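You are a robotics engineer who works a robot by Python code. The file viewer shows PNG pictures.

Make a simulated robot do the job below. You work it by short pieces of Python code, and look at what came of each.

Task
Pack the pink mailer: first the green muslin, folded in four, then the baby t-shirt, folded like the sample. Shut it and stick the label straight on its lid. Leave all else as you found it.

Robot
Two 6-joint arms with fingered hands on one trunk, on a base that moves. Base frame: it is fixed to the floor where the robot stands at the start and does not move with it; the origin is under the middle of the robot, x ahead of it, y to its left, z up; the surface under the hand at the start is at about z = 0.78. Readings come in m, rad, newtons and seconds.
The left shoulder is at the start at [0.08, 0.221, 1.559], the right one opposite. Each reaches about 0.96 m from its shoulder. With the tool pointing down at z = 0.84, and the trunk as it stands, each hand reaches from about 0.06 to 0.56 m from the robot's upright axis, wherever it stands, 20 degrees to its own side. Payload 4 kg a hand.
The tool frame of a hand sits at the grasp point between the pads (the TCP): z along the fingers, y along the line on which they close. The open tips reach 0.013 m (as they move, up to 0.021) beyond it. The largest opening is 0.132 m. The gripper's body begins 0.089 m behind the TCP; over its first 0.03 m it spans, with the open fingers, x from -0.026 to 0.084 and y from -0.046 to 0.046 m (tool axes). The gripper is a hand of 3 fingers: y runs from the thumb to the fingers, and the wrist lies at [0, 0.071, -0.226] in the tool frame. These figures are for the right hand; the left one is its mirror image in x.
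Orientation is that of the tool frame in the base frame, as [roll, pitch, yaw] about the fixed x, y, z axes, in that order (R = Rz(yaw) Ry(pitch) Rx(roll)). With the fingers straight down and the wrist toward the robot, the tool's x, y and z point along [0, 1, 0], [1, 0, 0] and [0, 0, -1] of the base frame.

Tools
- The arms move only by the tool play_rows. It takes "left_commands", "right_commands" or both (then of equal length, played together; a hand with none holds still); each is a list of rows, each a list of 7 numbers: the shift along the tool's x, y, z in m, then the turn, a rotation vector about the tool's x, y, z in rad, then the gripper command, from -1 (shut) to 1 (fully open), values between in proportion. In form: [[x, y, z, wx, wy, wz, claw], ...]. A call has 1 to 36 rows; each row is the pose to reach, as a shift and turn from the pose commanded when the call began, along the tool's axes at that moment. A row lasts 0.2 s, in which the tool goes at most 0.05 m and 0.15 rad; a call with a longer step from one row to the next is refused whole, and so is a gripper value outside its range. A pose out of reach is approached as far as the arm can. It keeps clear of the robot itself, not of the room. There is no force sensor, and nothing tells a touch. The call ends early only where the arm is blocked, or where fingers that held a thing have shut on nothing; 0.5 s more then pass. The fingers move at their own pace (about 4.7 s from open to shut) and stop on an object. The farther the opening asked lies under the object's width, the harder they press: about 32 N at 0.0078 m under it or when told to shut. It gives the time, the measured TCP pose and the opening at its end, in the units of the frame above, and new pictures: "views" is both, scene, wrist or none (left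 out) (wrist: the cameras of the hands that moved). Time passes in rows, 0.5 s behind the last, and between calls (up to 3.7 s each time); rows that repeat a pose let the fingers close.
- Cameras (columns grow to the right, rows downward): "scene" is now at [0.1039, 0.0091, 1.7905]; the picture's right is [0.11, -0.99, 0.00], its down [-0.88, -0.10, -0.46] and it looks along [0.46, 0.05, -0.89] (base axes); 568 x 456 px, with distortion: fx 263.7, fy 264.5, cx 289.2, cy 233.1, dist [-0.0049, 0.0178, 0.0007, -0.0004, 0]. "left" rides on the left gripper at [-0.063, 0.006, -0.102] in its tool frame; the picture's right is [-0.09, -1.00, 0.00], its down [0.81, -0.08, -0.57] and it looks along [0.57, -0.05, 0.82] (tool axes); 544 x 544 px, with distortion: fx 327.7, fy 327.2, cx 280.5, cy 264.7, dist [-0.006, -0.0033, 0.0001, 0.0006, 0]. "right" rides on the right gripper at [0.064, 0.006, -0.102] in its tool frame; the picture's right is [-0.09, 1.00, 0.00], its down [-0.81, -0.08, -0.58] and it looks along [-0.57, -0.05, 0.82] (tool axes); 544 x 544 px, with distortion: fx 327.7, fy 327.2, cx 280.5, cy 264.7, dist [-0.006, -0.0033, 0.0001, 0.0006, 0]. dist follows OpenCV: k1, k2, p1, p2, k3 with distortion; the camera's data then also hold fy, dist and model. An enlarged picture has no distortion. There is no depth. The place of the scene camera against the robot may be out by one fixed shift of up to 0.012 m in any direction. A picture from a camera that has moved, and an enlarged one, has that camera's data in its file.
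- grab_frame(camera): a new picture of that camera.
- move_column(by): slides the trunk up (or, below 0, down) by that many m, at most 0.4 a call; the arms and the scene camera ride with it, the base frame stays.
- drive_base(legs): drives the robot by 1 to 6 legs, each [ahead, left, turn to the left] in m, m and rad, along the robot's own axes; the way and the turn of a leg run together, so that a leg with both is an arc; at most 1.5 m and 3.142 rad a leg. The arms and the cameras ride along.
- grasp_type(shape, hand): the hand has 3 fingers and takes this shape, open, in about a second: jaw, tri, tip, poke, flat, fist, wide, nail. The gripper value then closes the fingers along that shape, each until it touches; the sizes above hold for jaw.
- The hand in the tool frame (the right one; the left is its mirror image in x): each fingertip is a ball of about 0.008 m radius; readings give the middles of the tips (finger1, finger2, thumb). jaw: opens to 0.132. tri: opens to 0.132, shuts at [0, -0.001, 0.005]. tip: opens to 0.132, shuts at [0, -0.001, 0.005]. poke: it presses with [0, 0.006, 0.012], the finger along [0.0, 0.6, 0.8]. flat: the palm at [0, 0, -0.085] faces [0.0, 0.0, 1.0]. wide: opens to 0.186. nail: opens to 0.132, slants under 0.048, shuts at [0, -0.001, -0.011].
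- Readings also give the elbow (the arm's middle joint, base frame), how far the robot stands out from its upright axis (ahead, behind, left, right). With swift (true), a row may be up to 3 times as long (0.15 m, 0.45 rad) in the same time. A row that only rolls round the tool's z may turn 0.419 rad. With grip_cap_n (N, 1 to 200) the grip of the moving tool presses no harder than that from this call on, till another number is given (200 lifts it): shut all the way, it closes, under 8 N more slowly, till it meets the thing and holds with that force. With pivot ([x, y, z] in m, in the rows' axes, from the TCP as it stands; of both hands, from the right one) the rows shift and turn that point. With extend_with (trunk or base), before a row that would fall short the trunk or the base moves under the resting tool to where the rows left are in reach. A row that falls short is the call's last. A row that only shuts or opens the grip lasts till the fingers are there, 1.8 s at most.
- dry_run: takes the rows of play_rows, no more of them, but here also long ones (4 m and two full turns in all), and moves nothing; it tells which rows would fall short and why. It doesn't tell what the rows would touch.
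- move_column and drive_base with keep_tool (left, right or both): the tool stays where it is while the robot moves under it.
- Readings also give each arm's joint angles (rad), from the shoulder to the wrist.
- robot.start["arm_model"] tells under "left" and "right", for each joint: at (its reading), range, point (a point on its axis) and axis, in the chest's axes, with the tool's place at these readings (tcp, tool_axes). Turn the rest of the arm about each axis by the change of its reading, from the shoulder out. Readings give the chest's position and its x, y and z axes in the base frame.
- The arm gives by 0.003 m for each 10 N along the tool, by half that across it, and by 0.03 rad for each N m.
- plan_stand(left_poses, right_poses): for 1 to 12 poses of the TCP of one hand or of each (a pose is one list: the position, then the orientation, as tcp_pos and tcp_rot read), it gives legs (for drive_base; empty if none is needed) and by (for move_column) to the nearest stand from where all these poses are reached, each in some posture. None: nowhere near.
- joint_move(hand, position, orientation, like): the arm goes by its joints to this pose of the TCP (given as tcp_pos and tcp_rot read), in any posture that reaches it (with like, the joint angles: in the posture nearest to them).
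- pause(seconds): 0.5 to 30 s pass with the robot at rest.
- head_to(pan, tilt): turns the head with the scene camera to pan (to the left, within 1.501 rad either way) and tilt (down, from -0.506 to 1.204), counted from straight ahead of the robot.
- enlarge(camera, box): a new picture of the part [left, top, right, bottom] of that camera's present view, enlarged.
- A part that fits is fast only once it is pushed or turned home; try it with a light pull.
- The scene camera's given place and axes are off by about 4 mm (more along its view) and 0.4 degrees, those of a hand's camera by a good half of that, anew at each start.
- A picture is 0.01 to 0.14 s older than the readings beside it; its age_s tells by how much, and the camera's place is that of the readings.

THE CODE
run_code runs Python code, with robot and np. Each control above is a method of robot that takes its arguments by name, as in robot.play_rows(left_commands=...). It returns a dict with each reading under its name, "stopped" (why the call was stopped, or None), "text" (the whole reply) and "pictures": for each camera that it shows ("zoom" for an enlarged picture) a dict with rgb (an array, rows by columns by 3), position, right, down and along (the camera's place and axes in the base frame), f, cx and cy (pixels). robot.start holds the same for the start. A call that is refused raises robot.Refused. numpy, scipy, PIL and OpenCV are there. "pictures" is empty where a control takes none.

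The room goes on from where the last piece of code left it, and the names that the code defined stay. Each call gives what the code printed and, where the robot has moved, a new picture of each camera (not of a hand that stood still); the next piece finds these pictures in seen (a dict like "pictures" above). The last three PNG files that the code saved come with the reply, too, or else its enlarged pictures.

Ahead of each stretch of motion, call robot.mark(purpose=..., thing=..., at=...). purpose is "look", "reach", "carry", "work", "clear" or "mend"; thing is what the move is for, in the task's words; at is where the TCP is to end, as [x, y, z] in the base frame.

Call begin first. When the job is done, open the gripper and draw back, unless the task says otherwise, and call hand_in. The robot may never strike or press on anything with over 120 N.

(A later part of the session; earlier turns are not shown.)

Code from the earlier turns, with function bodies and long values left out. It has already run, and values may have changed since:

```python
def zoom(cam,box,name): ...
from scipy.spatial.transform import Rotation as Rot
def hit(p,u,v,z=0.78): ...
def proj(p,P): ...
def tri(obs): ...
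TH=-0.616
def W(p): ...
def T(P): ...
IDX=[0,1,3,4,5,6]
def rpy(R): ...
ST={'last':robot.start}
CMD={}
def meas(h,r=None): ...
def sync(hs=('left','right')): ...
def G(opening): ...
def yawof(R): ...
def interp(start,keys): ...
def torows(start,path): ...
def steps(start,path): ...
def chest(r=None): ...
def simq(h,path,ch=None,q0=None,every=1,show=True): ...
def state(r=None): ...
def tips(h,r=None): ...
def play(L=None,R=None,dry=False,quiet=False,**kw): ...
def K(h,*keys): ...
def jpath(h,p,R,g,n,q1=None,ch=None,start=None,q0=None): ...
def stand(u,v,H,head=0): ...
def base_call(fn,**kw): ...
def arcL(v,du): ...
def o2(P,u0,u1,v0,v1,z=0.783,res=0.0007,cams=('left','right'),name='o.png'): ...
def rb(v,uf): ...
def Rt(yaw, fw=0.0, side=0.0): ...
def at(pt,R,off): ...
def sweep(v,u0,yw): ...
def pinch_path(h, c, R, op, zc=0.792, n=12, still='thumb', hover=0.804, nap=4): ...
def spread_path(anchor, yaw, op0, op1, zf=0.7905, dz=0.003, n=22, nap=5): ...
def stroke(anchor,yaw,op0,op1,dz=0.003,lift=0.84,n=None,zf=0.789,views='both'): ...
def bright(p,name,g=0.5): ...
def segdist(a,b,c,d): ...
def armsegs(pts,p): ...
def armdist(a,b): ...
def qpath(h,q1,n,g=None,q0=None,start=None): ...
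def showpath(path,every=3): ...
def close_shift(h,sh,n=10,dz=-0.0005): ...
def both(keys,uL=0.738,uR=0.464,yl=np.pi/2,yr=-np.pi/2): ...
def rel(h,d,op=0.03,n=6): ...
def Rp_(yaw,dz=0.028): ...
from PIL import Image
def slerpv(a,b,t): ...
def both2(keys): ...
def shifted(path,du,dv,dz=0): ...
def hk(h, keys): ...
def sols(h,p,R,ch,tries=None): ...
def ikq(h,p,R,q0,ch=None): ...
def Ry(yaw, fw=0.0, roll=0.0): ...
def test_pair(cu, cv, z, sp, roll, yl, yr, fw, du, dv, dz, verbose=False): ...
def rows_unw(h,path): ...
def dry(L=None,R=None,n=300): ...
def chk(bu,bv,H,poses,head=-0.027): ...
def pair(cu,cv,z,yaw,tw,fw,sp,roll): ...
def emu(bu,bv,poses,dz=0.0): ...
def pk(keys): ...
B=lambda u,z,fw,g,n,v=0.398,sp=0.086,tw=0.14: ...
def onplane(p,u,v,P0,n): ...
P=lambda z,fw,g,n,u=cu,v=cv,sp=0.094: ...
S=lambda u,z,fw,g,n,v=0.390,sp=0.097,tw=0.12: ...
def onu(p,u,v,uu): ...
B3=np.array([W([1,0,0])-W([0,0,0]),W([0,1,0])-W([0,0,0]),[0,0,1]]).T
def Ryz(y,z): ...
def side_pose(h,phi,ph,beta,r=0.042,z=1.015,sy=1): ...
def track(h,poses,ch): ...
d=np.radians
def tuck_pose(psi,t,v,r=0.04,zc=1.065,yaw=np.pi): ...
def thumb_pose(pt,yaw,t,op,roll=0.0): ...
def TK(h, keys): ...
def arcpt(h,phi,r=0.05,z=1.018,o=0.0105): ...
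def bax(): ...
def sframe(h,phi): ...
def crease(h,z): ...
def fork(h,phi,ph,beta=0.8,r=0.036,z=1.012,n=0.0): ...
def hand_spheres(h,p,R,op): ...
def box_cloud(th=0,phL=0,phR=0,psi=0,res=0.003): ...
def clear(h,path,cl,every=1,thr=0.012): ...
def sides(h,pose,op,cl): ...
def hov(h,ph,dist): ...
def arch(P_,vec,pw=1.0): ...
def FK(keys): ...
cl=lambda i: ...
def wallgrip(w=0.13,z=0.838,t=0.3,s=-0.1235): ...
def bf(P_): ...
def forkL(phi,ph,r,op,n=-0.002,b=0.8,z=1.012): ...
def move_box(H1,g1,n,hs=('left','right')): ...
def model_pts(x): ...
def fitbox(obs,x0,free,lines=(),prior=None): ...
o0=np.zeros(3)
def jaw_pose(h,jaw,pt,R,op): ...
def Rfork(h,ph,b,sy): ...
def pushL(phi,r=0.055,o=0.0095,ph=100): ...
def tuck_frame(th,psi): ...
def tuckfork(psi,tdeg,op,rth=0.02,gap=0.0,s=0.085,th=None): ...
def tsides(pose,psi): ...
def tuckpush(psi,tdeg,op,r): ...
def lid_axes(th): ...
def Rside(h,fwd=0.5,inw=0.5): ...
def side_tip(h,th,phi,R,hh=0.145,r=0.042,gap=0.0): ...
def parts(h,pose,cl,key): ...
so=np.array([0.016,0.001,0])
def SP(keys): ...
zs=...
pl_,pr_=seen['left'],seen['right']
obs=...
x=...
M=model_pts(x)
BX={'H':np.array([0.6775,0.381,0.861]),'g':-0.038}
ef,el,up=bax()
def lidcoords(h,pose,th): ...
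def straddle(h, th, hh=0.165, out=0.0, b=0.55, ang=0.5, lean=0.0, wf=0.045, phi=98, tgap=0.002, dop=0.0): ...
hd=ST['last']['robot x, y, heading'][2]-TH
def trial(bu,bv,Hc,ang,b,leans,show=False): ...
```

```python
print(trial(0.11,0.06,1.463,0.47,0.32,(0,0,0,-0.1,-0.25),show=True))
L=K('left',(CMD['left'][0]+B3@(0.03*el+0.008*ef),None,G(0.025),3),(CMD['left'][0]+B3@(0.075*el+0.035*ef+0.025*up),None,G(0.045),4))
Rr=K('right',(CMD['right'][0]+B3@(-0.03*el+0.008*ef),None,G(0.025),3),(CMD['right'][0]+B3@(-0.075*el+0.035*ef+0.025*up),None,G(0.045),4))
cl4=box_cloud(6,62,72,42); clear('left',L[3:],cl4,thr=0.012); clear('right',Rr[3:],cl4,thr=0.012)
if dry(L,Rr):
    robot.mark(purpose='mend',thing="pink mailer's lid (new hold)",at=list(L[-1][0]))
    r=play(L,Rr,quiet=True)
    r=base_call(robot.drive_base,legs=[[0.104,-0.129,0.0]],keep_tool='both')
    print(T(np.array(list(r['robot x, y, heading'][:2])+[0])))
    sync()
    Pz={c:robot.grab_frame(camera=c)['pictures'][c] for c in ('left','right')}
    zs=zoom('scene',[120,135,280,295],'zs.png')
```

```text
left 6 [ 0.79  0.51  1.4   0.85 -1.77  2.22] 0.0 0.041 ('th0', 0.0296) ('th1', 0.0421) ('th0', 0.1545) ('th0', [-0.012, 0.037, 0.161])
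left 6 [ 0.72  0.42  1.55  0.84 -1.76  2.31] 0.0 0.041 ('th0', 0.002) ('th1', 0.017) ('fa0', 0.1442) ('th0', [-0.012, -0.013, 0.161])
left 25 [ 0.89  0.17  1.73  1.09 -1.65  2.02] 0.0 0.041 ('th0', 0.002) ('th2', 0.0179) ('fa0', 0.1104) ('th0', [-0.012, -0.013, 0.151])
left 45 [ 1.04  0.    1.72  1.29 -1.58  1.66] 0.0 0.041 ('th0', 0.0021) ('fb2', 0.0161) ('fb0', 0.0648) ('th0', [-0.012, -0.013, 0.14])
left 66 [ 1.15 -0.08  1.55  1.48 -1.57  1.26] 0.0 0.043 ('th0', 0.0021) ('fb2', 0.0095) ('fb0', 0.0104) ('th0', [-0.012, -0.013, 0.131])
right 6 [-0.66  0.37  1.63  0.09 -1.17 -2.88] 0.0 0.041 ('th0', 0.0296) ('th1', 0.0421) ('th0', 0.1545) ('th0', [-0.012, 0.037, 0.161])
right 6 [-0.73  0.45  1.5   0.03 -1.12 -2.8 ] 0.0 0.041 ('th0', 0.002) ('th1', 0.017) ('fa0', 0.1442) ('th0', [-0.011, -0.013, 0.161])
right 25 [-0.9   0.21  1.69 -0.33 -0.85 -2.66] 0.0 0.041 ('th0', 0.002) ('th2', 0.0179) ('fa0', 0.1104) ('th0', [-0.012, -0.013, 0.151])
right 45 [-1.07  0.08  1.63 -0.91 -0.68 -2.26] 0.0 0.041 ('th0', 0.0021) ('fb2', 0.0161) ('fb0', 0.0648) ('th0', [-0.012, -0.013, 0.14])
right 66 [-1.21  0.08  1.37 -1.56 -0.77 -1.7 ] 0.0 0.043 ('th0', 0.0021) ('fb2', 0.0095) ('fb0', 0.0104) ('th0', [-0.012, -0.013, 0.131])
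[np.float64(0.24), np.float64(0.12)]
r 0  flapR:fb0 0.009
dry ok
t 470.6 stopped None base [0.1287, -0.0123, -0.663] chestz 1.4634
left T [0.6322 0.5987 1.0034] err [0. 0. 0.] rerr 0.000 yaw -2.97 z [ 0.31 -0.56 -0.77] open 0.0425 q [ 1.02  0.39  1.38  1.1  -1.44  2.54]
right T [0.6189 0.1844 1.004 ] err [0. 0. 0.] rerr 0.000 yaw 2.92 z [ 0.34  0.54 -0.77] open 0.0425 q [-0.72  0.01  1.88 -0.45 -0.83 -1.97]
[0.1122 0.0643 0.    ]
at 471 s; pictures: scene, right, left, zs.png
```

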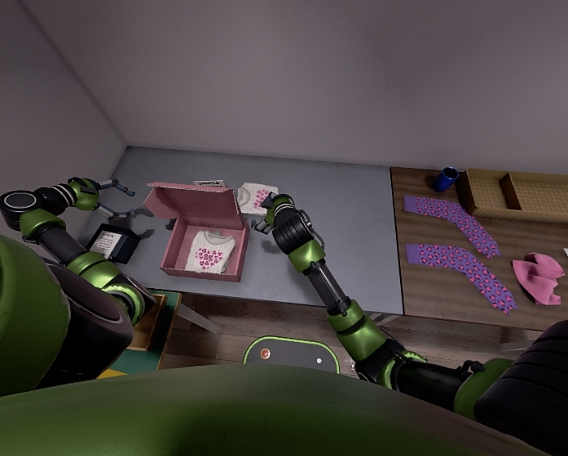

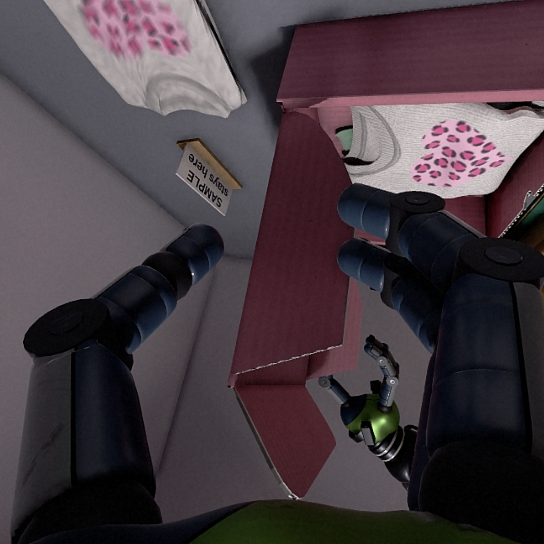

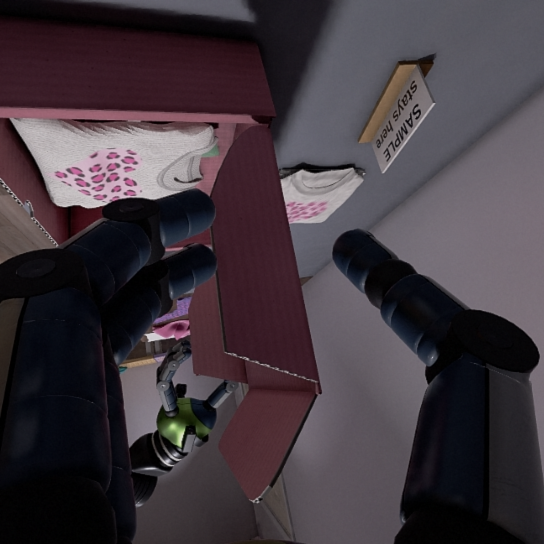

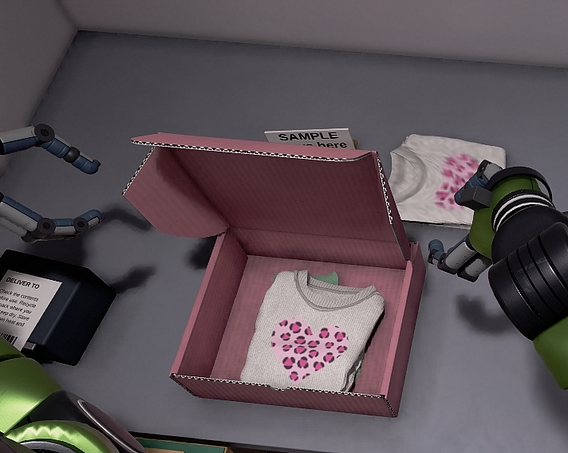

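```python
pl_,pr_=seen['left'],seen['right']
obs=[('creaseL',pl_,320,392,o0),('rootL',pl_,318,382,o0),('tipL',pl_,224,351,o0),('farL',pl_,275,116,o0),('tipR',pl_,195,375,o0),('tuckL',pl_,255,501,o0),
     ('creaseR',pr_,228,386,o0),('rootR',pr_,234,374,o0),('tipR',pr_,343,345,o0),('farR',pr_,277,100,o0),('tipL',pr_,357,371,o0),('tuckR',pr_,294,498,o0),
     ('nearL',zs,170,375,so),('nearR',zs,390,399,so)]
x=fitbox(obs,[0.68,0.385,0.861,0,0,0,0.1,1.2,1.2,0.7],[0,1,2,3,6,7,8,9],lines=[('farL','nearL',pl_,5,107,o0),('farR','nearR',pr_,540,90,o0)])
M=model_pts(x)
for nm,p,u,v,off in obs: print(nm,np.round(proj(p,W(M[nm]+off)).ravel()-[u,v],1),end='; ')
print({k:np.round(v,3) for k,v in M.items() if k in('creaseL','tipL','creaseR','tipR','c2L','c2R')})
for nm,a_,b_ in [('tipL',(224,351),(357,371)),('tipR',(195,375),(343,345))]:
    P_,e=tri([(pl_,*a_),(pr_,*b_)]); print(nm,np.round(T(P_),4),np.round(e,4))
```

```text
H [0.6745 0.3829 0.8622] yaw,roll,pitch,th,phL,phR,psi [-1.4  0.   0.   2.5 59.  73.7 44.6] rms 0.0016
creaseL [2.  1.9]; rootL [ 1.  -3.2]; tipL [ 4.  -2.6]; farL [-2.3  0.8]; tipR [ 2.1 -3. ]; tuckL [ 2.6 -3.6]; creaseR [0.8 6.1]; rootR [-1.9  2. ]; tipR [2.9 2.7]; farR [4.9 0.1]; tipL [ 2.3 -1.3]; tuckR [3.4 5.2]; nearL [2.2 0.9]; nearR [-2.5 -3.9]; {'creaseL': array([0.668, 0.501, 1.066]), 'tipL': array([0.612, 0.537, 1.03 ]), 'c2L': array([0.617, 0.537, 0.94 ]), 'creaseR': array([0.663, 0.266, 1.066]), 'tipR': array([0.598, 0.248, 1.03 ]), 'c2R': array([0.602, 0.248, 0.939])}
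tipL [0.6128 0.5195 1.0316] [0.0017 0.0017]
tipR [0.5953 0.2122 1.0324] [0.0001 0.0001]
at 471 s; pictures: none, as the robot has not moved
```

```python
BX={'H':np.array([0.675,0.383,0.861]),'g':-0.025}; ef,el,up=bax()
def STK(keys):  # (th,hh,outL,outR,lean,tgap,phi,n)
    return [K(h,*[straddle(h,k[0],k[1],k[2+i],b=0.34,ang=0.48,lean=k[4],wf=0.041,phi=k[6],tgap=k[5])+(k[7],) for k in keys]) for i,h in enumerate(('left','right'))]
k1=[(3,0.168,0.055,0.045,0,0.008,99,7),(3,0.166,0.034,0.020,0,0.007,99,3)]
k2=[(3,0.165,0.0,0.0,0,0.005,99,8)]+[(a,0.165-(a-3)*0.0004,0,0,0,0.002,99+(a-3)*0.1,1) for a in (4,6,8,10,12,14,16,18,20,22)]
L,Rr=STK(k1+k2)
print(steps(CMD['left'],L),steps(CMD['right'],Rr))
cl4=box_cloud(2.5,59,74,44); clear('left',L[:10],cl4,thr=0.012); clear('right',Rr[:10],cl4,thr=0.012)
if dry(L,Rr):
    robot.mark(purpose='reach',thing="pink mailer's lid",at=list(L[9][0]))
    r=play(L[:10],Rr[:10],quiet=True)
    robot.mark(purpose='work',thing="pink mailer's lid",at=list(L[-1][0]))
    r=play(L[10:],Rr[10:],views='both'); print(tips('left'),tips('right'))
    zs=zoom('scene',[120,135,280,295],'zs.png')
```

```text
(np.float64(0.008140655701589982), 0.10459267143190837) (np.float64(0.008275146778208165), 0.10511769410367386)
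l 8  flapL:fb0 0.007
l 9  flapL:fb0 0.000
r 8  lid:th0 0.011 flapR:fb0 0.009
r 9  lid:th0 0.007 flapR:fb0 0.001
dry ok
t 477.3 stopped None base [0.1287, -0.0123, -0.663] chestz 1.4634
left T [0.6084 0.5031 1.0033] err [ 0.0004 -0.      0.0011] rerr 0.004 yaw 2.61 z [ 0.2  -0.3  -0.93] open 0.0316 q [ 0.86  0.19  1.75  1.05 -1.68  2.1 ]
right T [0.6021 0.2657 1.0026] err [-0.     -0.0007  0.0004] rerr 0.007 yaw -2.65 z [ 0.22  0.29 -0.93] open 0.0369 q [-0.86  0.22  1.71 -0.2  -0.9  -2.76]
[[0.5971 0.5217 0.9882]
 [0.5829 0.503  0.9921]
 [0.6297 0.4895 1.0076]] [[0.5876 0.2453 0.9872]
 [0.5751 0.2655 0.9911]
 [0.6266 0.28   1.0075]]
at 477 s; pictures: scene, right, left, zs.png
```

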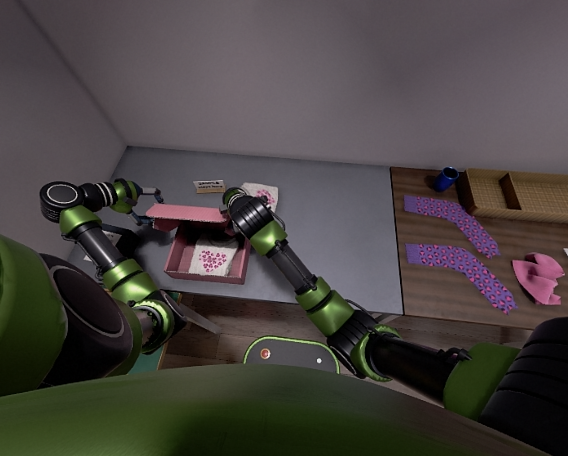

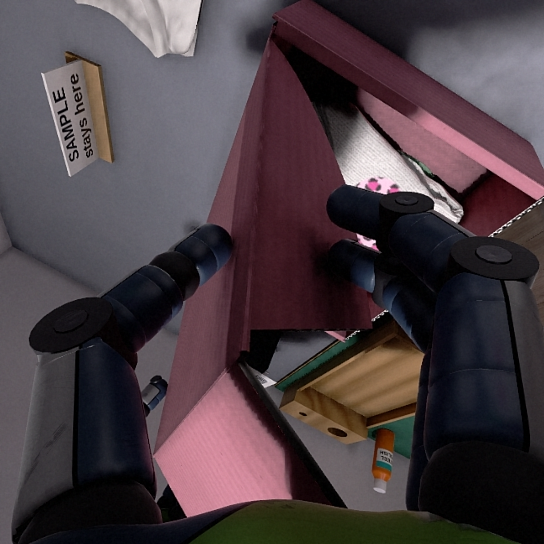

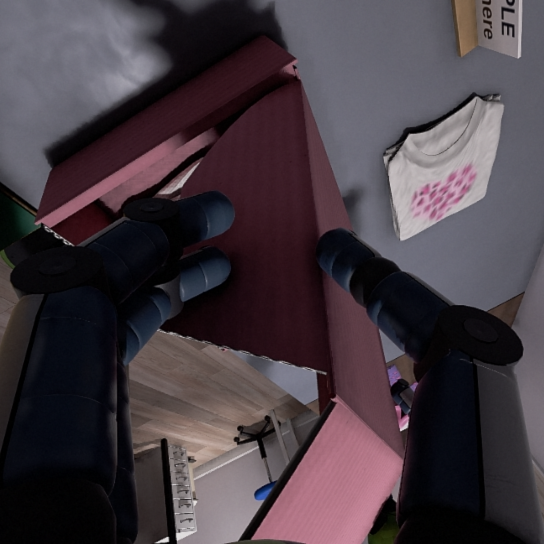

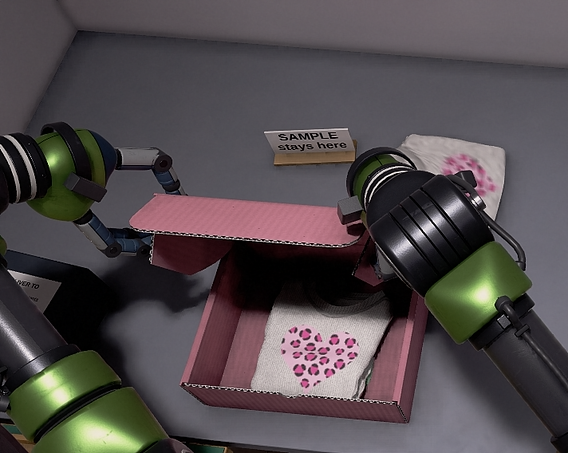

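```python
pl_,pr_=seen['left'],seen['right']
obs=[('creaseL',pl_,335,399,o0),('rootL',pl_,327,373,o0),('tipL',pl_,162,329,o0),('farL',pl_,297,59,o0),('nearL',pl_,36,222,o0),('creaseR',pl_,402,456,o0),
     ('creaseR',pr_,236,362,o0),('rootR',pr_,251,329,o0),('tipR',pr_,371,328,o0),('farR',pr_,272,16,o0),('creaseL',pr_,154,456,o0),
     ('nearL',zs,181,383,so),('nearR',zs,402,404,so),('tipL',zs,151,262,so)]
x=fitbox(obs,[0.67,0.38,0.861,0,0,0,0.3,1.7,1.7,0.78],[0,1,2,3,4,5,6,7,8],lines=[('farR','nearR',pr_,540,192,o0)])
M=model_pts(x)
for nm,p,u,v,off in obs: print(nm,np.round(proj(p,W(M[nm]+off)).ravel()-[u,v],1),end='; ')
z1=zoom('left',[200,30,340,170],'z1.png'); bright(z1,'z1.png',0.6)
z2=zoom('right',[240,0,380,140],'z2.png'); bright(z2,'z2.png',0.6)
```

```text
H [0.668  0.3731 0.8608] yaw,roll,pitch,th,phL,phR,psi [ -0.7   0.7  -0.5  19.2  83.2 115.8  44.7] rms 0.0018
creaseL [ 1.3 -3.1]; rootL [ 6.  -7.1]; tipL [-4.3 -4.7]; farL [-1.  -0.4]; nearL [ 3.5 -0.5]; creaseR [7.3 5.4]; creaseR [15.3 -5.5]; rootR [ 2.2 -6.1]; tipR [-0.3 -0.7]; farR [4.1 4.6]; creaseL [1.7 7.1]; nearL [-0.2  0.8]; nearR [-4.3 -2.6]; tipL [2.  0.5];
at 477 s; pictures: z1.png, z2.png
```

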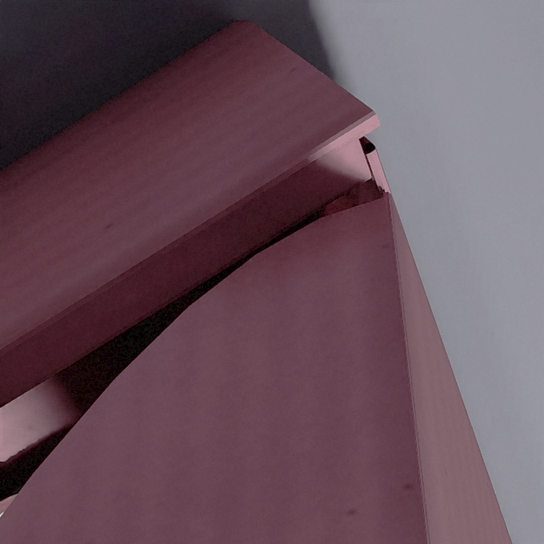

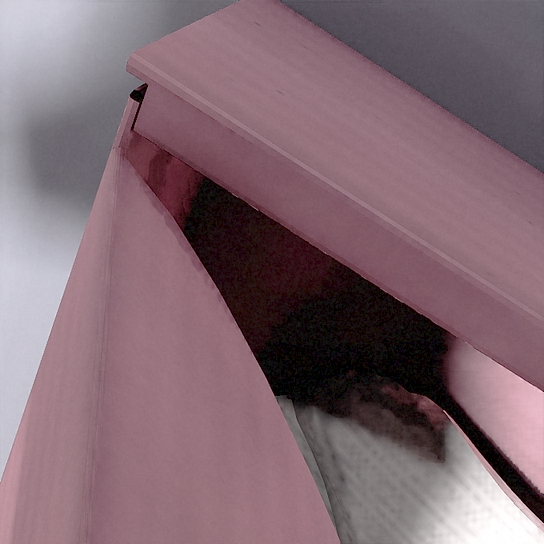

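```python
BX={'H':np.array([0.668,0.373,0.861]),'g':-0.012}; ef,el,up=bax()
thc=19.5; eh,ew=lid_axes(thc)
for h,sg in (('left',1),('right',-1)):
    print(h,[np.round([(t-BX['H'])@ew,sg*(t-BX['H'])@el-0.1175,(t-BX['H'])@eh],4).tolist() for t in tips(h)])
    print('  cmd',lidcoords(h,CMD[h],thc))
```

```text
left [[0.0261, 0.0304, 0.1442], [0.0379, 0.0115, 0.1525], [-0.0115, -0.0014, 0.1514]]
  cmd [('th0', [-0.013, -0.002, 0.151]), ('fa0', [0.029, 0.033, 0.145]), ('fb0', [0.04, 0.013, 0.153])]
right [[0.0322, 0.0112, 0.1452], [0.0429, -0.0089, 0.1533], [-0.0109, -0.0241, 0.1515]]
  cmd [('th0', [-0.01, -0.023, 0.152]), ('fa0', [0.032, 0.011, 0.146]), ('fb0', [0.043, -0.01, 0.154])]
at 477 s; pictures: none, as the robot has not moved
```

```python
def STK(keys):  # (th,hh,phL,phR,lean,n)
    return [K(h,*[straddle(h,k[0],k[1],0.0,b=0.34,ang=0.48,lean=k[4],wf=0.041,phi=k[2+i],tgap=0.001)+(k[5],) for k in keys]) for i,h in enumerate(('left','right'))]
keys=[(19.5,0.154,101,114,0,4)]+[(a,0.154,101,114,-0.2*max(0,(a-30))/36,1) for a in np.arange(22,67,2.75)]
L,Rr=STK(keys)
print(lidcoords('left',L[3],19.5),lidcoords('right',Rr[3],19.5),(L[3][2]+1)*0.066,(L[-1][2]+1)*0.066)
c_=box_cloud(66,101,114,45); clear('left',L[-1:],c_,thr=0.02); clear('right',Rr[-1:],c_,thr=0.02)
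print(steps(CMD['left'],L),steps(CMD['right'],Rr))
if dry(L,Rr):
    r=play(L,Rr,views='both'); print(tips('left'),tips('right'))
    zs=zoom('scene',[120,155,280,315],'zs.png')
```

```text
[('th0', [-0.011, -0.012, 0.15]), ('fa0', [0.031, 0.022, 0.146]), ('fb0', [0.041, 0.002, 0.154])] [('th0', [-0.01, -0.022, 0.15]), ('fa0', [0.031, 0.012, 0.146]), ('fb0', [0.041, -0.008, 0.154])] 0.03517151208574425 0.037043834543878336
l 0  lid:th0 0.001 tuck:fb2 0.012 flapL:fb0 0.000 walls:fb0 0.016
r 0  lid:th0 0.001 tuck:fb2 0.002 flapR:fb0 0.000 walls:fb0 0.018
(np.float64(0.007410829468633351), 0.047996554429844164) (np.float64(0.007410829468633373), 0.047996554429844095)
dry ok
t 482.0 stopped None base [0.1287, -0.0123, -0.663] chestz 1.4634
left T [0.5284 0.4934 0.9109] err [-0.0004  0.0003  0.0006] rerr 0.005 yaw 2.42 z [ 0.71 -0.22 -0.66] open 0.0357 q [ 1.2  -0.14  1.6   1.52 -1.63  1.24]
right T [0.5254 0.2653 0.9109] err [-0.0007 -0.0005  0.0006] rerr 0.003 yaw -2.45 z [ 0.72  0.2  -0.67] open 0.0353 q [-1.22  0.01  1.44 -1.63 -0.72 -1.66]
[[0.5239 0.5146 0.8902]
 [0.5124 0.4938 0.8865]
 [0.5454 0.4799 0.9282]] [[0.5205 0.2442 0.8911]
 [0.5103 0.2648 0.8851]
 [0.5445 0.2793 0.9275]]
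at 482 s; pictures: scene, right, left, zs.png
```

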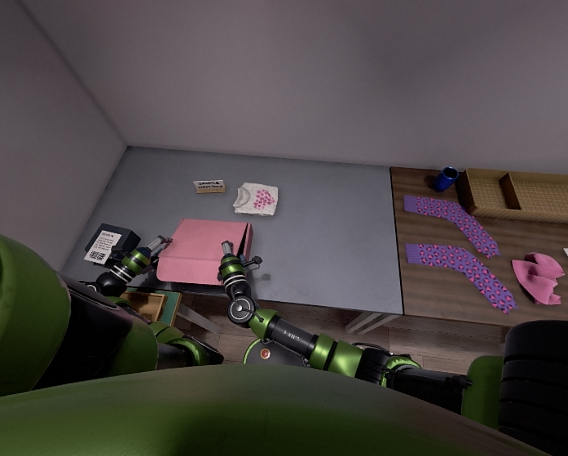

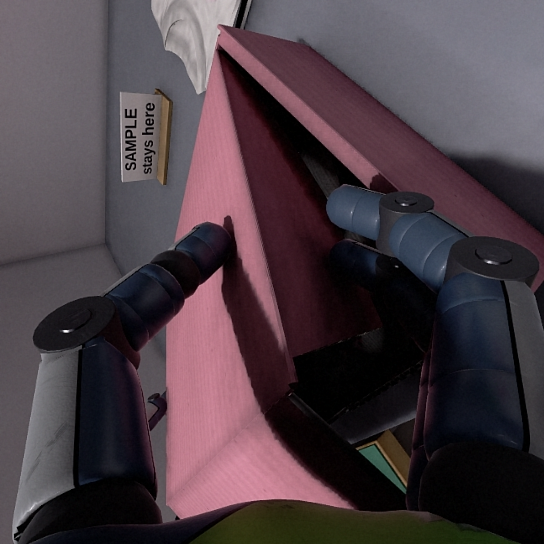

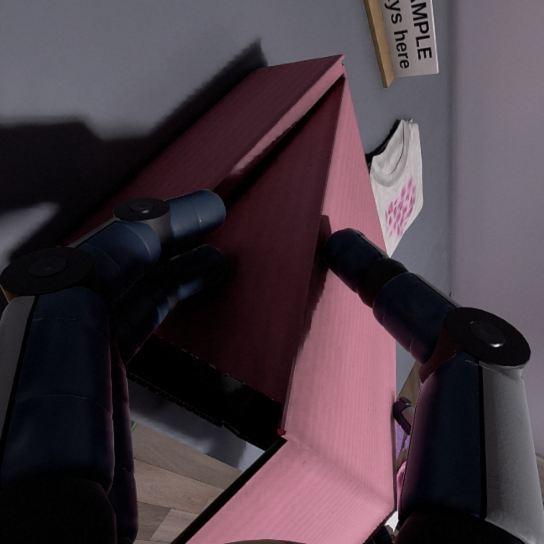

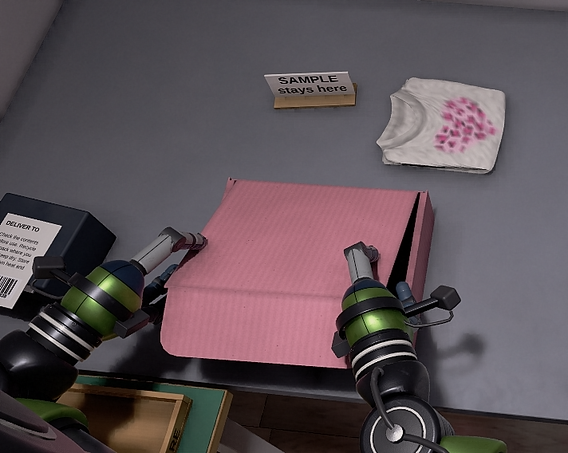

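```python
pl_,pr_=seen['left'],seen['right']
obs=[('creaseL',pl_,284,435,o0),('farL',pl_,342,55,o0),('creaseR',pl_,395,512,o0),
     ('creaseR',pr_,290,392,o0),('farR',pr_,219,25,o0),('creaseL',pr_,167,505,o0),
     ('farR',zs,429,192,so),('farL',zs,229,179,so),('creaseL',zs,167,286,so),('tuckL',zs,164,353,so)]
x=fitbox(obs,[0.67,0.373,0.861,0,0,0,1.15,1.7,1.7,0.78],[0,1,2,3,6,9],lines=[('farR','nearR',pr_,440,214,o0),('farL','nearL',pl_,215,178,o0),('tuckL','tuckR',zs,330,365,so),('creaseL','creaseR',zs,335,296,so)])
M=model_pts(x)
for nm,p,u,v,off in obs: print(nm,np.round(proj(p,W(M[nm]+off)).ravel()-[u,v],1),end='; ')
print()
for nm,a_,b_ in [('creaseL',(284,435),(167,505)),('creaseR',(395,512),(290,392))]:
    P_,e=tri([(pl_,*a_),(pr_,*b_)]); print(nm,np.round(T(P_),4),np.round(e,4))
print(T(hit(pl_,342,55,0.861)),T(hit(pr_,219,25,0.861)))
```

```text
H [0.6635 0.37   0.8594] yaw,roll,pitch,th,phL,phR,psi [-0.2  0.   0.  64.9 97.4 97.4 40.8] rms 0.002
creaseL [-0.8 -9.4]; farL [1.7 2.8]; creaseR [ 2.7 -3.1]; creaseR [19.5  7.1]; farR [4.3 3.1]; creaseL [3.6 6.1]; farR [-2.9 -0. ]; farL [1. 1.]; creaseL [-0.7  0.5]; tuckL [ 0.6 -4.1]; 
creaseL [0.4806 0.4863 0.9466] [0.0032 0.0032]
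creaseR [0.479  0.2576 0.946 ] [0.0034 0.0034]
[0.6605 0.5011 0.861 ] [0.6655 0.2416 0.861 ]
at 482 s; pictures: none, as the robot has not moved
```

```python
P={c:robot.grab_frame(camera=c)['pictures'][c] for c in ('scene','left','right')}
for c in P: Image.fromarray(P[c]['rgb']).save(c+'.png')
```

```text
at 482 s; pictures: scene.png, left.png, right.png
```

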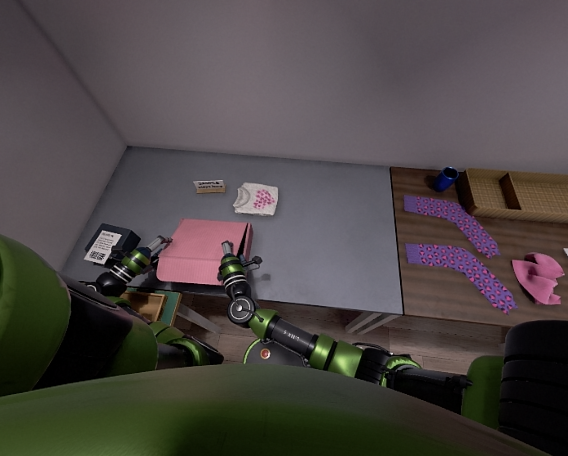

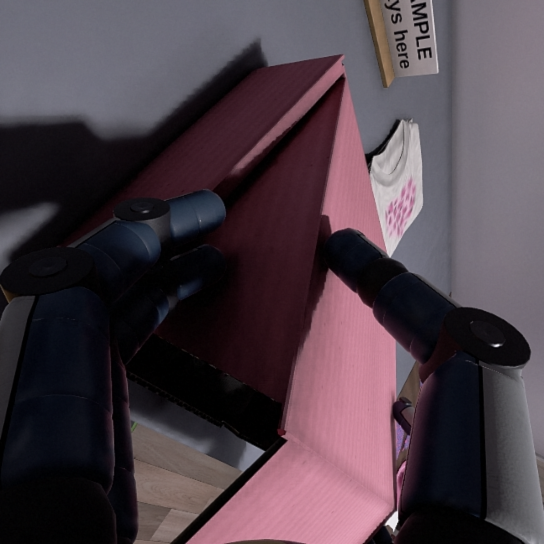

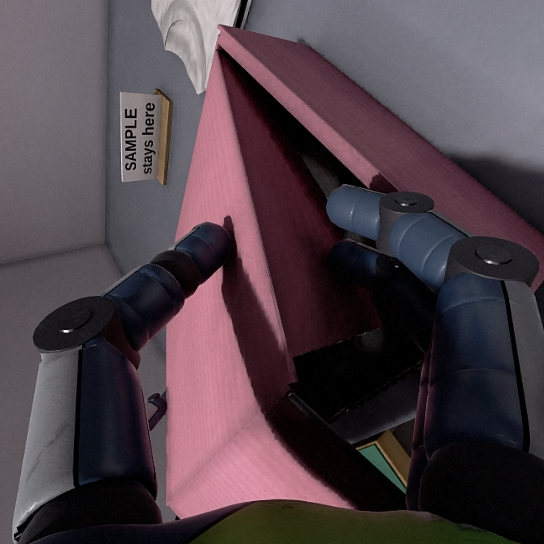

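```python
state()
print(tips('left'));print(tips('right'))
z1=zoom('scene',[130,195,290,315],'z1.png')
z2=zoom('scene',[70,205,160,295],'z2.png')
print(ST['last'].keys())
```

```text
t 482.0 stopped None base [0.1287, -0.0123, -0.663] chestz 1.4634
left T [0.5284 0.4934 0.9109] err [-0.0004  0.0003  0.0006] rerr 0.005 yaw 2.42 z [ 0.71 -0.22 -0.66] open 0.0357 q [ 1.2  -0.14  1.6   1.52 -1.63  1.24]
right T [0.5254 0.2653 0.9109] err [-0.0007 -0.0005  0.0006] rerr 0.003 yaw -2.45 z [ 0.72  0.2  -0.67] open 0.0353 q [-1.22  0.01  1.44 -1.63 -0.72 -1.66]
[[0.5239 0.5146 0.8902]
 [0.5124 0.4938 0.8865]
 [0.5454 0.4799 0.9282]]
[[0.5205 0.2442 0.8911]
 [0.5103 0.2648 0.8851]
 [0.5445 0.2793 0.9275]]
dict_keys(['stopped', 'text', 'clock', 'left_tcp_pos', 'left_tcp_rot', 'left_opening', 'left_shape', 'left_fingertips', 'left_joint angles', 'left_elbow', 'right_tcp_pos', 'right_tcp_rot', 'right_opening', 'right_shape', 'right_fingertips', 'right_joint angles', 'right_elbow', "left joints allow a turn about the tool's z of", "right joints allow a turn about the tool's z of", 'trunk travel left (down, up)', 'robot x, y, heading', 'stands out', 'chest position', 'chest axes', 'head pan, tilt', 'pictures'])
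at 482 s; pictures: z1.png, z2.png
```

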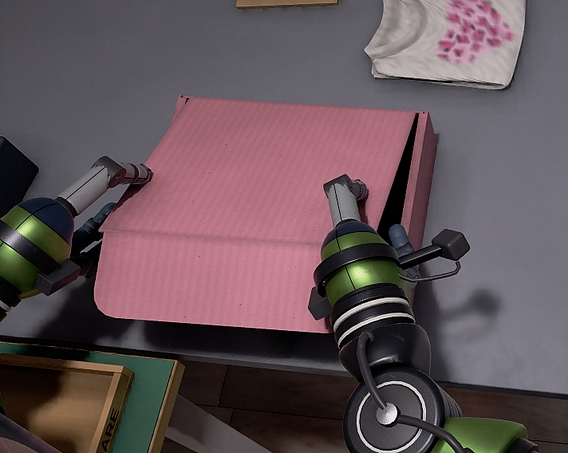

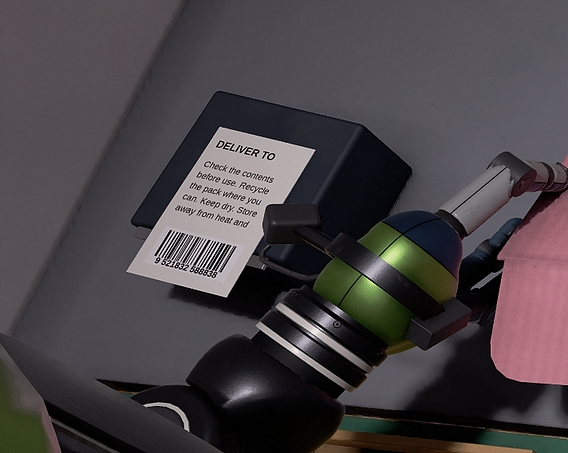

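```python
BX['H']=np.array([0.6635,0.370,0.860]);BX['g']=0.0
ef,el,up=bax()
r=ST['last']
print(r["left joints allow a turn about the tool's z of"],r["right joints allow a turn about the tool's z of"],r['stands out'],r['trunk travel left (down, up)'])
for h in ('left','right'):
    print(h,[np.round(j['range'],2).tolist() for j in robot.start['arm_model'][h]['joints']] if 'joints' in robot.start['arm_model'][h] else robot.start['arm_model'][h])
qL=np.array(r['left_joint angles']);qR=np.array(r['right_joint angles'])
print(qL,qR,IDX)
c,A=chest()
def hinge_pose(th,roll=0.0,gap=0.003,zt=-0.018,op=0.132,v=0.0,yaw=np.pi):
    # thumb ball behind back wall, finger balls on the lid top
    eh,ew=lid_axes(th); pt=BX['H']+(0.0025+0.008+gap)*ef+zt*up+v*el
    def f(t):
        R=Ry(yaw,t,roll); p=W(pt)-R@np.array([0,-(op/2+0.009),0.004])
        return min(-(T(p+R@np.array([x,op/2+0.008,0.005]))-BX['H'])@ew for x in (-0.012,0.012))-0.0095
    from scipy.optimize import brentq
    t=brentq(f,-1.1,0.3); R=Ry(yaw,t,roll)
    return W(pt)-R@np.array([0,-(op/2+0.009),0.004]),R,G(op),t
for roll in (0,-0.3,-0.5):
  for th in (64,75,90):
    p,R,g,t=hinge_pose(th,roll)
    path=interp(CMD['left'],[(p,R,g,12)]); res=simq('left',path,show=False); q,e,pts=res[-1]
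    print('L roll',roll,'th',th,'t %.2f'%t,np.round(T(p),3),np.round(q[IDX],2),'e %.4f'%e,'elb',np.round(T(pts[3]),2),'wr',np.round(T(pts[5]),2))
for yaw in (1.57,2.2,3.14,4.0,4.71):
  for lam in (0,0.3,0.6):
    for pt in ([0.40,0.37,0.912],[0.456,0.37,0.871]):
        R=Rt(yaw,0.15 if abs(np.cos(yaw))<0.1 else 0.5,lam)
        path=interp(CMD['right'],[(W(pt),R,0,16)]); res=simq('right',path,show=False); q,e,pts=res[-1]
        print('R yaw',yaw,'lam',lam,np.round(q[IDX],2),'e %.4f'%e,'elb',np.round(T(pts[3]),2),'wr',np.round(T(pts[5]),2))
```

```text
[0.698, -1.571] [5.236, -0.524] [0.44, 0.29, 0.58, 0.31] [-0.716, 0.124]
left {'at': [0.68836, 0.21345, 0.0, 1.18839, -0.45204, -1.93836, -0.73583], 'range': [[-1.8675, 1.8675], [-1.15192, 2.16421], [0.0, 0.0], [0.03491, 2.56563], [-2.86234, 2.86234], [-2.00713, 2.00713], [-3.00197, 3.00197]], 'point': [[0.076, 0.2199, 0.1041], [0.0762, 0.22, 0.0004], [0.0949, 0.2352, -0.1094], [0.1671, 0.2942, -0.3577], [0.2456, 0.3587, -0.4133], [0.4228, 0.5043, -0.4519], [0.378, 0.5044, -0.5057]], 'axis': [[-0.0024, -0.0006, 1.0], [0.6352, -0.7723, 0.0011], [0.0, 0.0, 0.0], [0.6352, -0.7723, 0.0011], [-0.7618, -0.6263, 0.1659], [0.5158, -0.7412, -0.4297], [0.6396, -0.0006, 0.7687]], 'slides': [False, False, False, False, False, False, False], 'tcp': [0.353, 0.5045, -0.6778], 'tool_axes': [[0.0003, 1.0, 0.0005], [1.0, -0.0003, 0.0042], [0.0042, 0.0005, -1.0]]}
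right {'at': [0.07557, 0.42272, 0.0, 0.88069, -0.05288, -1.99875, -0.07959], 'range': [[-1.8675, 1.8675], [-1.15192, 2.16421], [0.0, 0.0], [0.03491, 2.56563], [-2.86234, 2.86234], [-2.00713, 2.00713], [-3.00197, 3.00197]], 'point': [[0.076, -0.2218, 0.1038], [0.0762, -0.2217, 0.0002], [0.1225, -0.2251, -0.1023], [0.2649, -0.2358, -0.3258], [0.3603, -0.2429, -0.3911], [0.5842, -0.2598, -0.452], [0.5393, -0.2598, -0.5057]], 'axis': [[0.0024, 0.0006, -1.0], [-0.0755, -0.9971, -0.0007], [0.0, 0.0, 0.0], [-0.0755, -0.9971, -0.0007], [0.9624, -0.0727, -0.2619], [-0.0616, -0.9968, 0.0503], [-0.6403, 0.0008, -0.7681]], 'slides': [False, False, False, False, False, False, False], 'tcp': [0.5142, -0.2597, -0.6778], 'tool_axes': [[0.0005, 1.0, 0.0007], [1.0, -0.0005, 0.0033], [0.0033, 0.0006, -1.0]]}
[ 1.203 -0.143  0.     1.602  1.515 -1.628  1.239] [-1.222  0.009  0.     1.443 -1.63  -0.719 -1.662] [0, 1, 3, 4, 5, 6]
L roll 0 th 64 t -0.59 [0.617 0.37  0.887] [ 0.23  0.31  1.36  0.02 -1.57  2.96] e 0.0000 elb [0.35 0.31 1.12] wr [0.68 0.37 1.11]
L roll 0 th 75 t -0.43 [0.61  0.37  0.877] [ 0.24  0.18  1.52  0.05 -1.44  2.95] e 0.0000 elb [0.3 0.3 1.1] wr [0.64 0.37 1.11]
L roll 0 th 90 t -0.19 [0.604 0.37  0.86 ] [ 0.28  0.02  1.68  0.12 -1.21  2.9 ] e 0.0000 elb [0.24 0.29 1.09] wr [0.58 0.37 1.1 ]
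L roll -0.3 th 64 t -0.62 [0.618 0.371 0.889] [ 0.36  0.36  1.25  0.26 -1.59  3.  ] e 0.0046 elb [0.36 0.33 1.13] wr [0.69 0.44 1.1 ]
L roll -0.3 th 75 t -0.45 [0.611 0.371 0.878] [ 0.39  0.24  1.42  0.3  -1.49  2.97] e 0.0000 elb [0.32 0.32 1.11] wr [0.64 0.44 1.1 ]
L roll -0.3 th 90 t -0.22 [0.605 0.371 0.862] [ 0.43  0.09  1.58  0.41 -1.3   2.85] e 0.0000 elb [0.26 0.31 1.09] wr [0.58 0.44 1.09]
L roll -0.5 th 64 t -0.63 [0.619 0.372 0.889] [ 0.45  0.4   1.14  0.42 -1.59  3.  ] e 0.0122 elb [0.37 0.35 1.13] wr [0.68 0.49 1.09]
L roll -0.5 th 75 t -0.46 [0.611 0.372 0.879] [ 0.47  0.27  1.33  0.46 -1.5   2.99] e 0.0000 elb [0.32 0.34 1.11] wr [0.64 0.48 1.09]
L roll -0.5 th 90 t -0.23 [0.605 0.372 0.863] [ 0.53  0.13  1.47  0.59 -1.35  2.84] e 0.0000 elb [0.28 0.32 1.1 ] wr [0.58 0.48 1.07]
R yaw 1.57 lam 0 [-1.31  0.83  0.55 -0.34 -2.01 -0.29] e 0.0007 elb [0.27 0.13 1.24] wr [0.37 0.44 1.13]
R yaw 1.57 lam 0 [-1.23  0.95  0.21 -0.36 -1.71 -0.29] e 0.0167 elb [0.3  0.14 1.28] wr [0.41 0.42 1.1 ]
R yaw 1.57 lam 0.3 [-1.28  0.52  1.13 -0.26 -1.98 -0.33] e 0.0000 elb [0.25 0.05 1.16] wr [0.37 0.37 1.15]
R yaw 1.57 lam 0.3 [-1.19  0.62  0.84 -0.27 -1.77 -0.37] e 0.0000 elb [0.28 0.07 1.18] wr [0.42 0.37 1.1 ]
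R yaw 1.57 lam 0.6 [-1.23  0.32  1.4  -0.15 -1.78 -0.32] e 0.0000 elb [ 0.24 -0.02  1.12] wr [0.37 0.3  1.14]
R yaw 1.57 lam 0.6 [-1.13  0.4   1.17 -0.15 -1.61 -0.4 ] e 0.0000 elb [0.26 0.   1.13] wr [0.42 0.3  1.09]
R yaw 2.2 lam 0 [-1.49  0.67  0.7  -0.93 -1.89 -0.67] e 0.0000 elb [0.21 0.1  1.19] wr [0.26 0.43 1.09]
R yaw 2.2 lam 0 [-1.39  0.86  0.21 -0.92 -1.62 -0.48] e 0.0064 elb [0.25 0.14 1.25] wr [0.31 0.42 1.05]
R yaw 2.2 lam 0.3 [-1.47  0.44  1.11 -0.87 -1.81 -0.59] e 0.0000 elb [0.21 0.03 1.14] wr [0.26 0.37 1.1 ]
R yaw 2.2 lam 0.3 [-1.37  0.52  0.87 -0.87 -1.63 -0.53] e 0.0000 elb [0.23 0.05 1.16] wr [0.31 0.37 1.06]
R yaw 2.2 lam 0.6 [-1.46  0.28  1.34 -0.8  -1.64 -0.42] e 0.0000 elb [ 0.2  -0.02  1.11] wr [0.26 0.32 1.09]
R yaw 2.2 lam 0.6 [-1.34  0.33  1.14 -0.8  -1.46 -0.4 ] e 0.0000 elb [ 0.22 -0.01  1.12] wr [0.31 0.32 1.05]
R yaw 3.14 lam 0 [-1.52  0.44  1.05 -1.2  -1.45 -1.53] e 0.0000 elb [0.2  0.03 1.14] wr [0.23 0.37 1.08]
R yaw 3.14 lam 0 [-1.42  0.52  0.8  -1.24 -1.3  -1.4 ] e 0.0000 elb [0.22 0.05 1.16] wr [0.29 0.37 1.04]
R yaw 3.14 lam 0.3 [-1.51  0.29  1.26 -1.21 -1.35 -1.31] e 0.0000 elb [ 0.19 -0.02  1.11] wr [0.23 0.32 1.07]
R yaw 3.14 lam 0.3 [-1.4   0.34  1.05 -1.25 -1.2  -1.2 ] e 0.0000 elb [ 0.21 -0.    1.12] wr [0.29 0.32 1.03]
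R yaw 3.14 lam 0.6 [-1.5   0.17  1.36 -1.26 -1.24 -1.  ] e 0.0000 elb [ 0.19 -0.06  1.1 ] wr [0.23 0.28 1.05]
R yaw 3.14 lam 0.6 [-1.37  0.23  1.16 -1.32 -1.08 -0.89] e 0.0000 elb [ 0.21 -0.04  1.11] wr [0.29 0.28 1.01]
R yaw 4.0 lam 0 [-1.46  0.27  1.33 -0.92 -0.96 -2.44] e 0.0000 elb [ 0.2  -0.02  1.11] wr [0.25 0.32 1.09]
R yaw 4.0 lam 0 [-1.35  0.33  1.13 -0.97 -0.78 -2.37] e 0.0000 elb [ 0.22 -0.01  1.12] wr [0.31 0.32 1.05]
R yaw 4.0 lam 0.3 [-1.45  0.14  1.44 -1.1  -0.77 -2.09] e 0.0000 elb [ 0.19 -0.07  1.1 ] wr [0.25 0.27 1.06]
R yaw 4.0 lam 0.3 [-1.32  0.2   1.25 -1.2  -0.6  -1.97] e 0.0000 elb [ 0.21 -0.05  1.1 ] wr [0.31 0.27 1.02]
R yaw 4.0 lam 0.6 [-1.43  0.04  1.45 -1.48 -0.64 -1.53] e 0.0000 elb [ 0.19 -0.11  1.09] wr [0.25 0.23 1.03]
R yaw 4.0 lam 0.6 [-1.29  0.12  1.24 -1.72 -0.51 -1.27] e 0.0000 elb [ 0.2  -0.08  1.1 ] wr [0.31 0.23 0.99]
R yaw 4.71 lam 0 [-1.39  0.28  1.38 -0.37 -0.89 -3.  ] e 0.0814 elb [ 0.21 -0.02  1.11] wr [0.29 0.31 1.11]
R yaw 4.71 lam 0 [-1.3   0.38  1.1  -0.44 -0.7  -3.  ] e 0.0874 elb [0.23 0.   1.13] wr [0.34 0.32 1.06]
R yaw 4.71 lam 0.3 [-1.35  0.11  1.52 -0.36 -0.55 -3.  ] e 0.0679 elb [ 0.2  -0.08  1.09] wr [0.29 0.25 1.08]
R yaw 4.71 lam 0.3 [-1.26  0.18  1.28 -0.41 -0.36 -3.  ] e 0.0761 elb [ 0.21 -0.06  1.1 ] wr [0.33 0.25 1.03]
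R yaw 4.71 lam 0.6 [-1.3  -0.    1.52 -0.33 -0.15 -3.  ] e 0.0542 elb [ 0.19 -0.12  1.09] wr [0.3  0.2  1.03]
R yaw 4.71 lam 0.6 [-1.    0.14  1.3  -1.88  0.51 -1.49] e 0.0000 elb [ 0.23 -0.09  1.1 ] wr [0.42 0.19 1.02]
at 482 s; pictures: none, as the robot has not moved
```

```python
from scipy.optimize import minimize,brentq
cl=box_cloud(65,88,88,43)
print('now elbows',T(np.array(r['left_elbow'])),T(np.array(r['right_elbow'])))
for yaw in (2.6,2.8,2.95):
 for roll in (-0.3,-0.5,-0.65):
  for th in (64,90):
    p,R,g,t=hinge_pose(th,roll,yaw=yaw)
    path=interp(CMD['left'],[(p,R,g,12)]); res=simq('left',path,show=False); q,e,pts=res[-1]
    nm,cs,rr=hand_spheres('left',p,R,0.132); clb=box_cloud(th,88,88,43 if th<70 else 90)
    print('yaw',yaw,'roll',roll,'th',th,'t %.2f'%t,np.round(q[IDX],2),'e %.4f'%e,'elb',np.round(T(pts[3]),2),'wr',np.round(T(pts[5]),2),'f',np.round(cs[nm.index('fa0')],3),parts('left',(p,R,g),clb,'lid')[1:], 'cam',np.round(cs[nm.index('cam')],3))
```

```text
now elbows [0.1934 0.2668 1.087 ] [ 0.1951 -0.1216  1.089 ]
yaw 2.6 roll -0.3 th 64 t -0.55 [ 0.34  0.41  1.18  0.28 -1.65  2.5 ] e 0.0000 elb [0.37 0.34 1.14] wr [0.7  0.43 1.11] f [0.572 0.446 0.916] [('fb0', 0.0027), ('fa0', 0.0113)] cam [0.705 0.463 0.959]
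yaw 2.6 roll -0.3 th 90 t -0.22 [ 0.47  0.25  1.36  0.54 -1.53  2.31] e 0.0000 elb [0.32 0.34 1.11] wr [0.63 0.48 1.09] f [0.558 0.455 0.87 ] [('fb0', 0.008), ('th0', 0.0092)] cam [0.674 0.482 0.945]
yaw 2.6 roll -0.5 th 64 t -0.56 [ 0.4   0.52  0.97  0.39 -1.66  2.55] e 0.0000 elb [0.4  0.36 1.16] wr [0.72 0.47 1.09] f [0.572 0.446 0.916] [('fb0', 0.0073), ('fa0', 0.0109)] cam [0.706 0.481 0.942]
yaw 2.6 roll -0.5 th 90 t -0.23 [ 0.52  0.37  1.15  0.64 -1.59  2.35] e 0.0000 elb [0.35 0.36 1.13] wr [0.65 0.51 1.07] f [0.557 0.454 0.87 ] [('fa0', 0.0098), ('th0', 0.0104)] cam [0.679 0.497 0.926]
yaw 2.6 roll -0.65 th 64 t -0.57 [ 0.44  0.61  0.76  0.46 -1.65  2.58] e 0.0000 elb [0.43 0.38 1.18] wr [0.73 0.5  1.07] f [0.571 0.445 0.917] [('fa0', 0.0103), ('fb0', 0.0105)] cam [0.703 0.493 0.928]
yaw 2.6 roll -0.65 th 90 t -0.24 [ 0.55  0.46  0.95  0.7  -1.61  2.36] e 0.0000 elb [0.37 0.38 1.15] wr [0.66 0.54 1.05] f [0.556 0.454 0.87 ] [('fa0', 0.0089), ('th0', 0.0114)] cam [0.681 0.506 0.91 ]
yaw 2.8 roll -0.3 th 64 t -0.58 [ 0.34  0.4   1.2   0.26 -1.63  2.7 ] e 0.0000 elb [0.37 0.33 1.13] wr [0.7  0.43 1.11] f [0.562 0.423 0.921] [('fb0', 0.0045), ('fa0', 0.0112)] cam [0.691 0.465 0.96 ]
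yaw 2.8 roll -0.3 th 90 t -0.22 [ 0.47  0.19  1.45  0.51 -1.44  2.5 ] e 0.0000 elb [0.3  0.33 1.1 ] wr [0.61 0.47 1.09] f [0.543 0.43  0.87 ] [('fb0', 0.0079), ('th0', 0.0089)] cam [0.652 0.479 0.945]
yaw 2.8 roll -0.5 th 64 t -0.60 [ 0.41  0.48  1.03  0.39 -1.64  2.75] e 0.0000 elb [0.39 0.36 1.15] wr [0.71 0.48 1.09] f [0.562 0.422 0.921] [('fb0', 0.0091), ('fa0', 0.0107)] cam [0.687 0.483 0.944]
yaw 2.8 roll -0.5 th 90 t -0.23 [ 0.53  0.28  1.28  0.64 -1.51  2.53] e 0.0000 elb [0.32 0.35 1.11] wr [0.62 0.51 1.07] f [0.543 0.429 0.87 ] [('fa0', 0.0098), ('th0', 0.0098)] cam [0.654 0.495 0.926]
yaw 2.8 roll -0.65 th 64 t -0.61 [ 0.46  0.54  0.88  0.48 -1.63  2.77] e 0.0000 elb [0.4  0.37 1.16] wr [0.71 0.51 1.08] f [0.561 0.421 0.921] [('fa0', 0.0099), ('fb0', 0.0122)] cam [0.681 0.494 0.93 ]
yaw 2.8 roll -0.65 th 90 t -0.24 [ 0.57  0.35  1.12  0.73 -1.54  2.54] e 0.0000 elb [0.34 0.36 1.12] wr [0.63 0.53 1.05] f [0.542 0.428 0.87 ] [('fa0', 0.0088), ('th0', 0.0105)] cam [0.654 0.504 0.91 ]
yaw 2.95 roll -0.3 th 64 t -0.60 [ 0.35  0.39  1.22  0.26 -1.61  2.84] e 0.0000 elb [0.37 0.33 1.13] wr [0.69 0.44 1.11] f [0.557 0.405 0.924] [('fb0', 0.006), ('fa0', 0.0111)] cam [0.679 0.466 0.961]
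yaw 2.95 roll -0.3 th 90 t -0.22 [ 0.46  0.14  1.51  0.48 -1.38  2.65] e 0.0000 elb [0.28 0.32 1.1 ] wr [0.6  0.45 1.09] f [0.536 0.409 0.87 ] [('fb0', 0.0079), ('th0', 0.0085)] cam [0.636 0.474 0.945]
yaw 2.95 roll -0.5 th 64 t -0.62 [ 0.42  0.44  1.09  0.39 -1.62  2.89] e 0.0000 elb [0.38 0.35 1.14] wr [0.7  0.48 1.09] f [0.557 0.404 0.924] [('fa0', 0.0103), ('fb0', 0.0105)] cam [0.672 0.483 0.944]
yaw 2.95 roll -0.5 th 90 t -0.23 [ 0.53  0.21  1.37  0.63 -1.44  2.66] e 0.0000 elb [0.3  0.34 1.11] wr [0.6  0.5  1.07] f [0.535 0.408 0.87 ] [('th0', 0.0092), ('fa0', 0.0098)] cam [0.636 0.49  0.926]
yaw 2.95 roll -0.65 th 64 t -0.63 [ 0.48  0.49  0.98  0.49 -1.61  2.91] e 0.0000 elb [0.39 0.37 1.15] wr [0.69 0.51 1.08] f [0.556 0.403 0.924] [('fa0', 0.0095), ('th0', 0.013)] cam [0.664 0.493 0.93 ]
yaw 2.95 roll -0.65 th 90 t -0.24 [ 0.58  0.27  1.24  0.73 -1.48  2.66] e 0.0000 elb [0.32 0.35 1.11] wr [0.61 0.53 1.05] f [0.535 0.407 0.87 ] [('fa0', 0.0089), ('th0', 0.0097)] cam [0.634 0.499 0.91 ]
at 482 s; pictures: none, as the robot has not moved
```

```python
pR,RR_,gR=CMD['right']; opR=(gR+1)*0.066; print(opR, (CMD['left'][2]+1)*0.066)
thR=T(pR+RR_@np.array([0,-(opR/2+0.009),0.004])); print(thR, lidcoords('right',CMD['right'],65))
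def rpose(x):
    R=B3@Rot.from_rotvec(x[:3]).as_matrix()@B3.T@RR_; op=x[3]
    return W(thR)-R@np.array([0,-(op/2+0.009),0.004]),R,G(op)
def cost(x):
    ps=rpose(x); nm,cs,rr=hand_spheres('right',ps[0],ps[1],x[3]); J=0.3*np.sum(x[:3]**2)+20*(x[3]-0.035)**2
    idx=[i for i,n in enumerate(nm) if n[0]=='f' or n in('cam','brk','body')]
    for k,m in (('flapR',0.002),('walls',0.008),('lid',0.008),('tuck',0.008)):
        dd=cl[k].query(cs[idx])[0]-rr[idx]-0.0015; J+=3e4*np.sum(np.maximum(0,m-dd)**2)
    for n in('fa0','fb0'):
        J+=3e4*max(0,cs[nm.index(n)][1]-0.239)**2
    it=[i for i,n in enumerate(nm) if n[:2]=='th'][1:]
    J+=3e4*np.sum(np.maximum(0,0.002-(cl['lid'].query(cs[it])[0]-rr[it]-0.0015))**2)
    wr=cs[nm.index('wrist')]; J+=300*max(0,0.19-np.linalg.norm(wr-[0.38,0.35,1.14]))**2+300*max(0,0.31-wr[0])**2
    return J
s=minimize(cost,[-0.2,0,0.3,0.045],method='Nelder-Mead',options=dict(maxiter=1500,xatol=1e-4,fatol=1e-6)); print(s.x,s.fun)
RB=rpose(s.x); nm,cs,rr=hand_spheres('right',RB[0],RB[1],s.x[3])
for n in ('th0','fa0','fb0','wrist','cam'): print(n,np.round(cs[nm.index(n)],3))
print('yaw',yawof(RB[1]),T(RB[1][:,2]))
pathR=[rpose(np.r_[s.x[:3]*k,opR+(s.x[3]-opR)*k]) for k in np.linspace(0,1,7)[1:]]
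simq('right',pathR,every=3); clear('right',pathR,cl,thr=0.006)
```

```text
0.037043834543878336 0.037043834543878336
[0.5438 0.2789 0.9273] [('th0', [-0.01, -0.026, 0.137]), ('fa0', [0.032, 0.008, 0.143]), ('fb0', [0.041, -0.013, 0.151])]
[-0.1929  0.0012  0.1362  0.059 ] 0.028238426238397753
th0 [0.544 0.279 0.927]
fa0 [0.515 0.221 0.886]
fb0 [0.502 0.239 0.877]
wrist [0.334 0.171 1.023]
cam [0.481 0.184 1.003]
yaw -2.19875355394257 [ 0.6906  0.164  -0.7044]
r 2 [-1.2  -0.01  1.48 -1.54 -0.62 -1.83] err 0.0000 elb [ 0.19 -0.13  1.09] wr [0.33 0.18 1.02]
r 5 [-1.17 -0.03  1.52 -1.41 -0.55 -2.04] err 0.0000 elb [ 0.19 -0.13  1.09] wr [0.33 0.17 1.02]
r 0  lid:th0 0.001 tuck:fb2 -0.000 flapR:fb1 -0.009
r 1  lid:th0 0.001 tuck:fb2 0.003 flapR:fb0 -0.008
r 2  lid:th0 0.001 flapR:fb0 -0.008
r 3  lid:th0 0.001 flapR:fb0 -0.007
r 4  lid:th0 0.001 flapR:fb0 -0.003
r 5  lid:th0 0.001 flapR:fb0 0.002
at 482 s; pictures: none, as the robot has not moved
```

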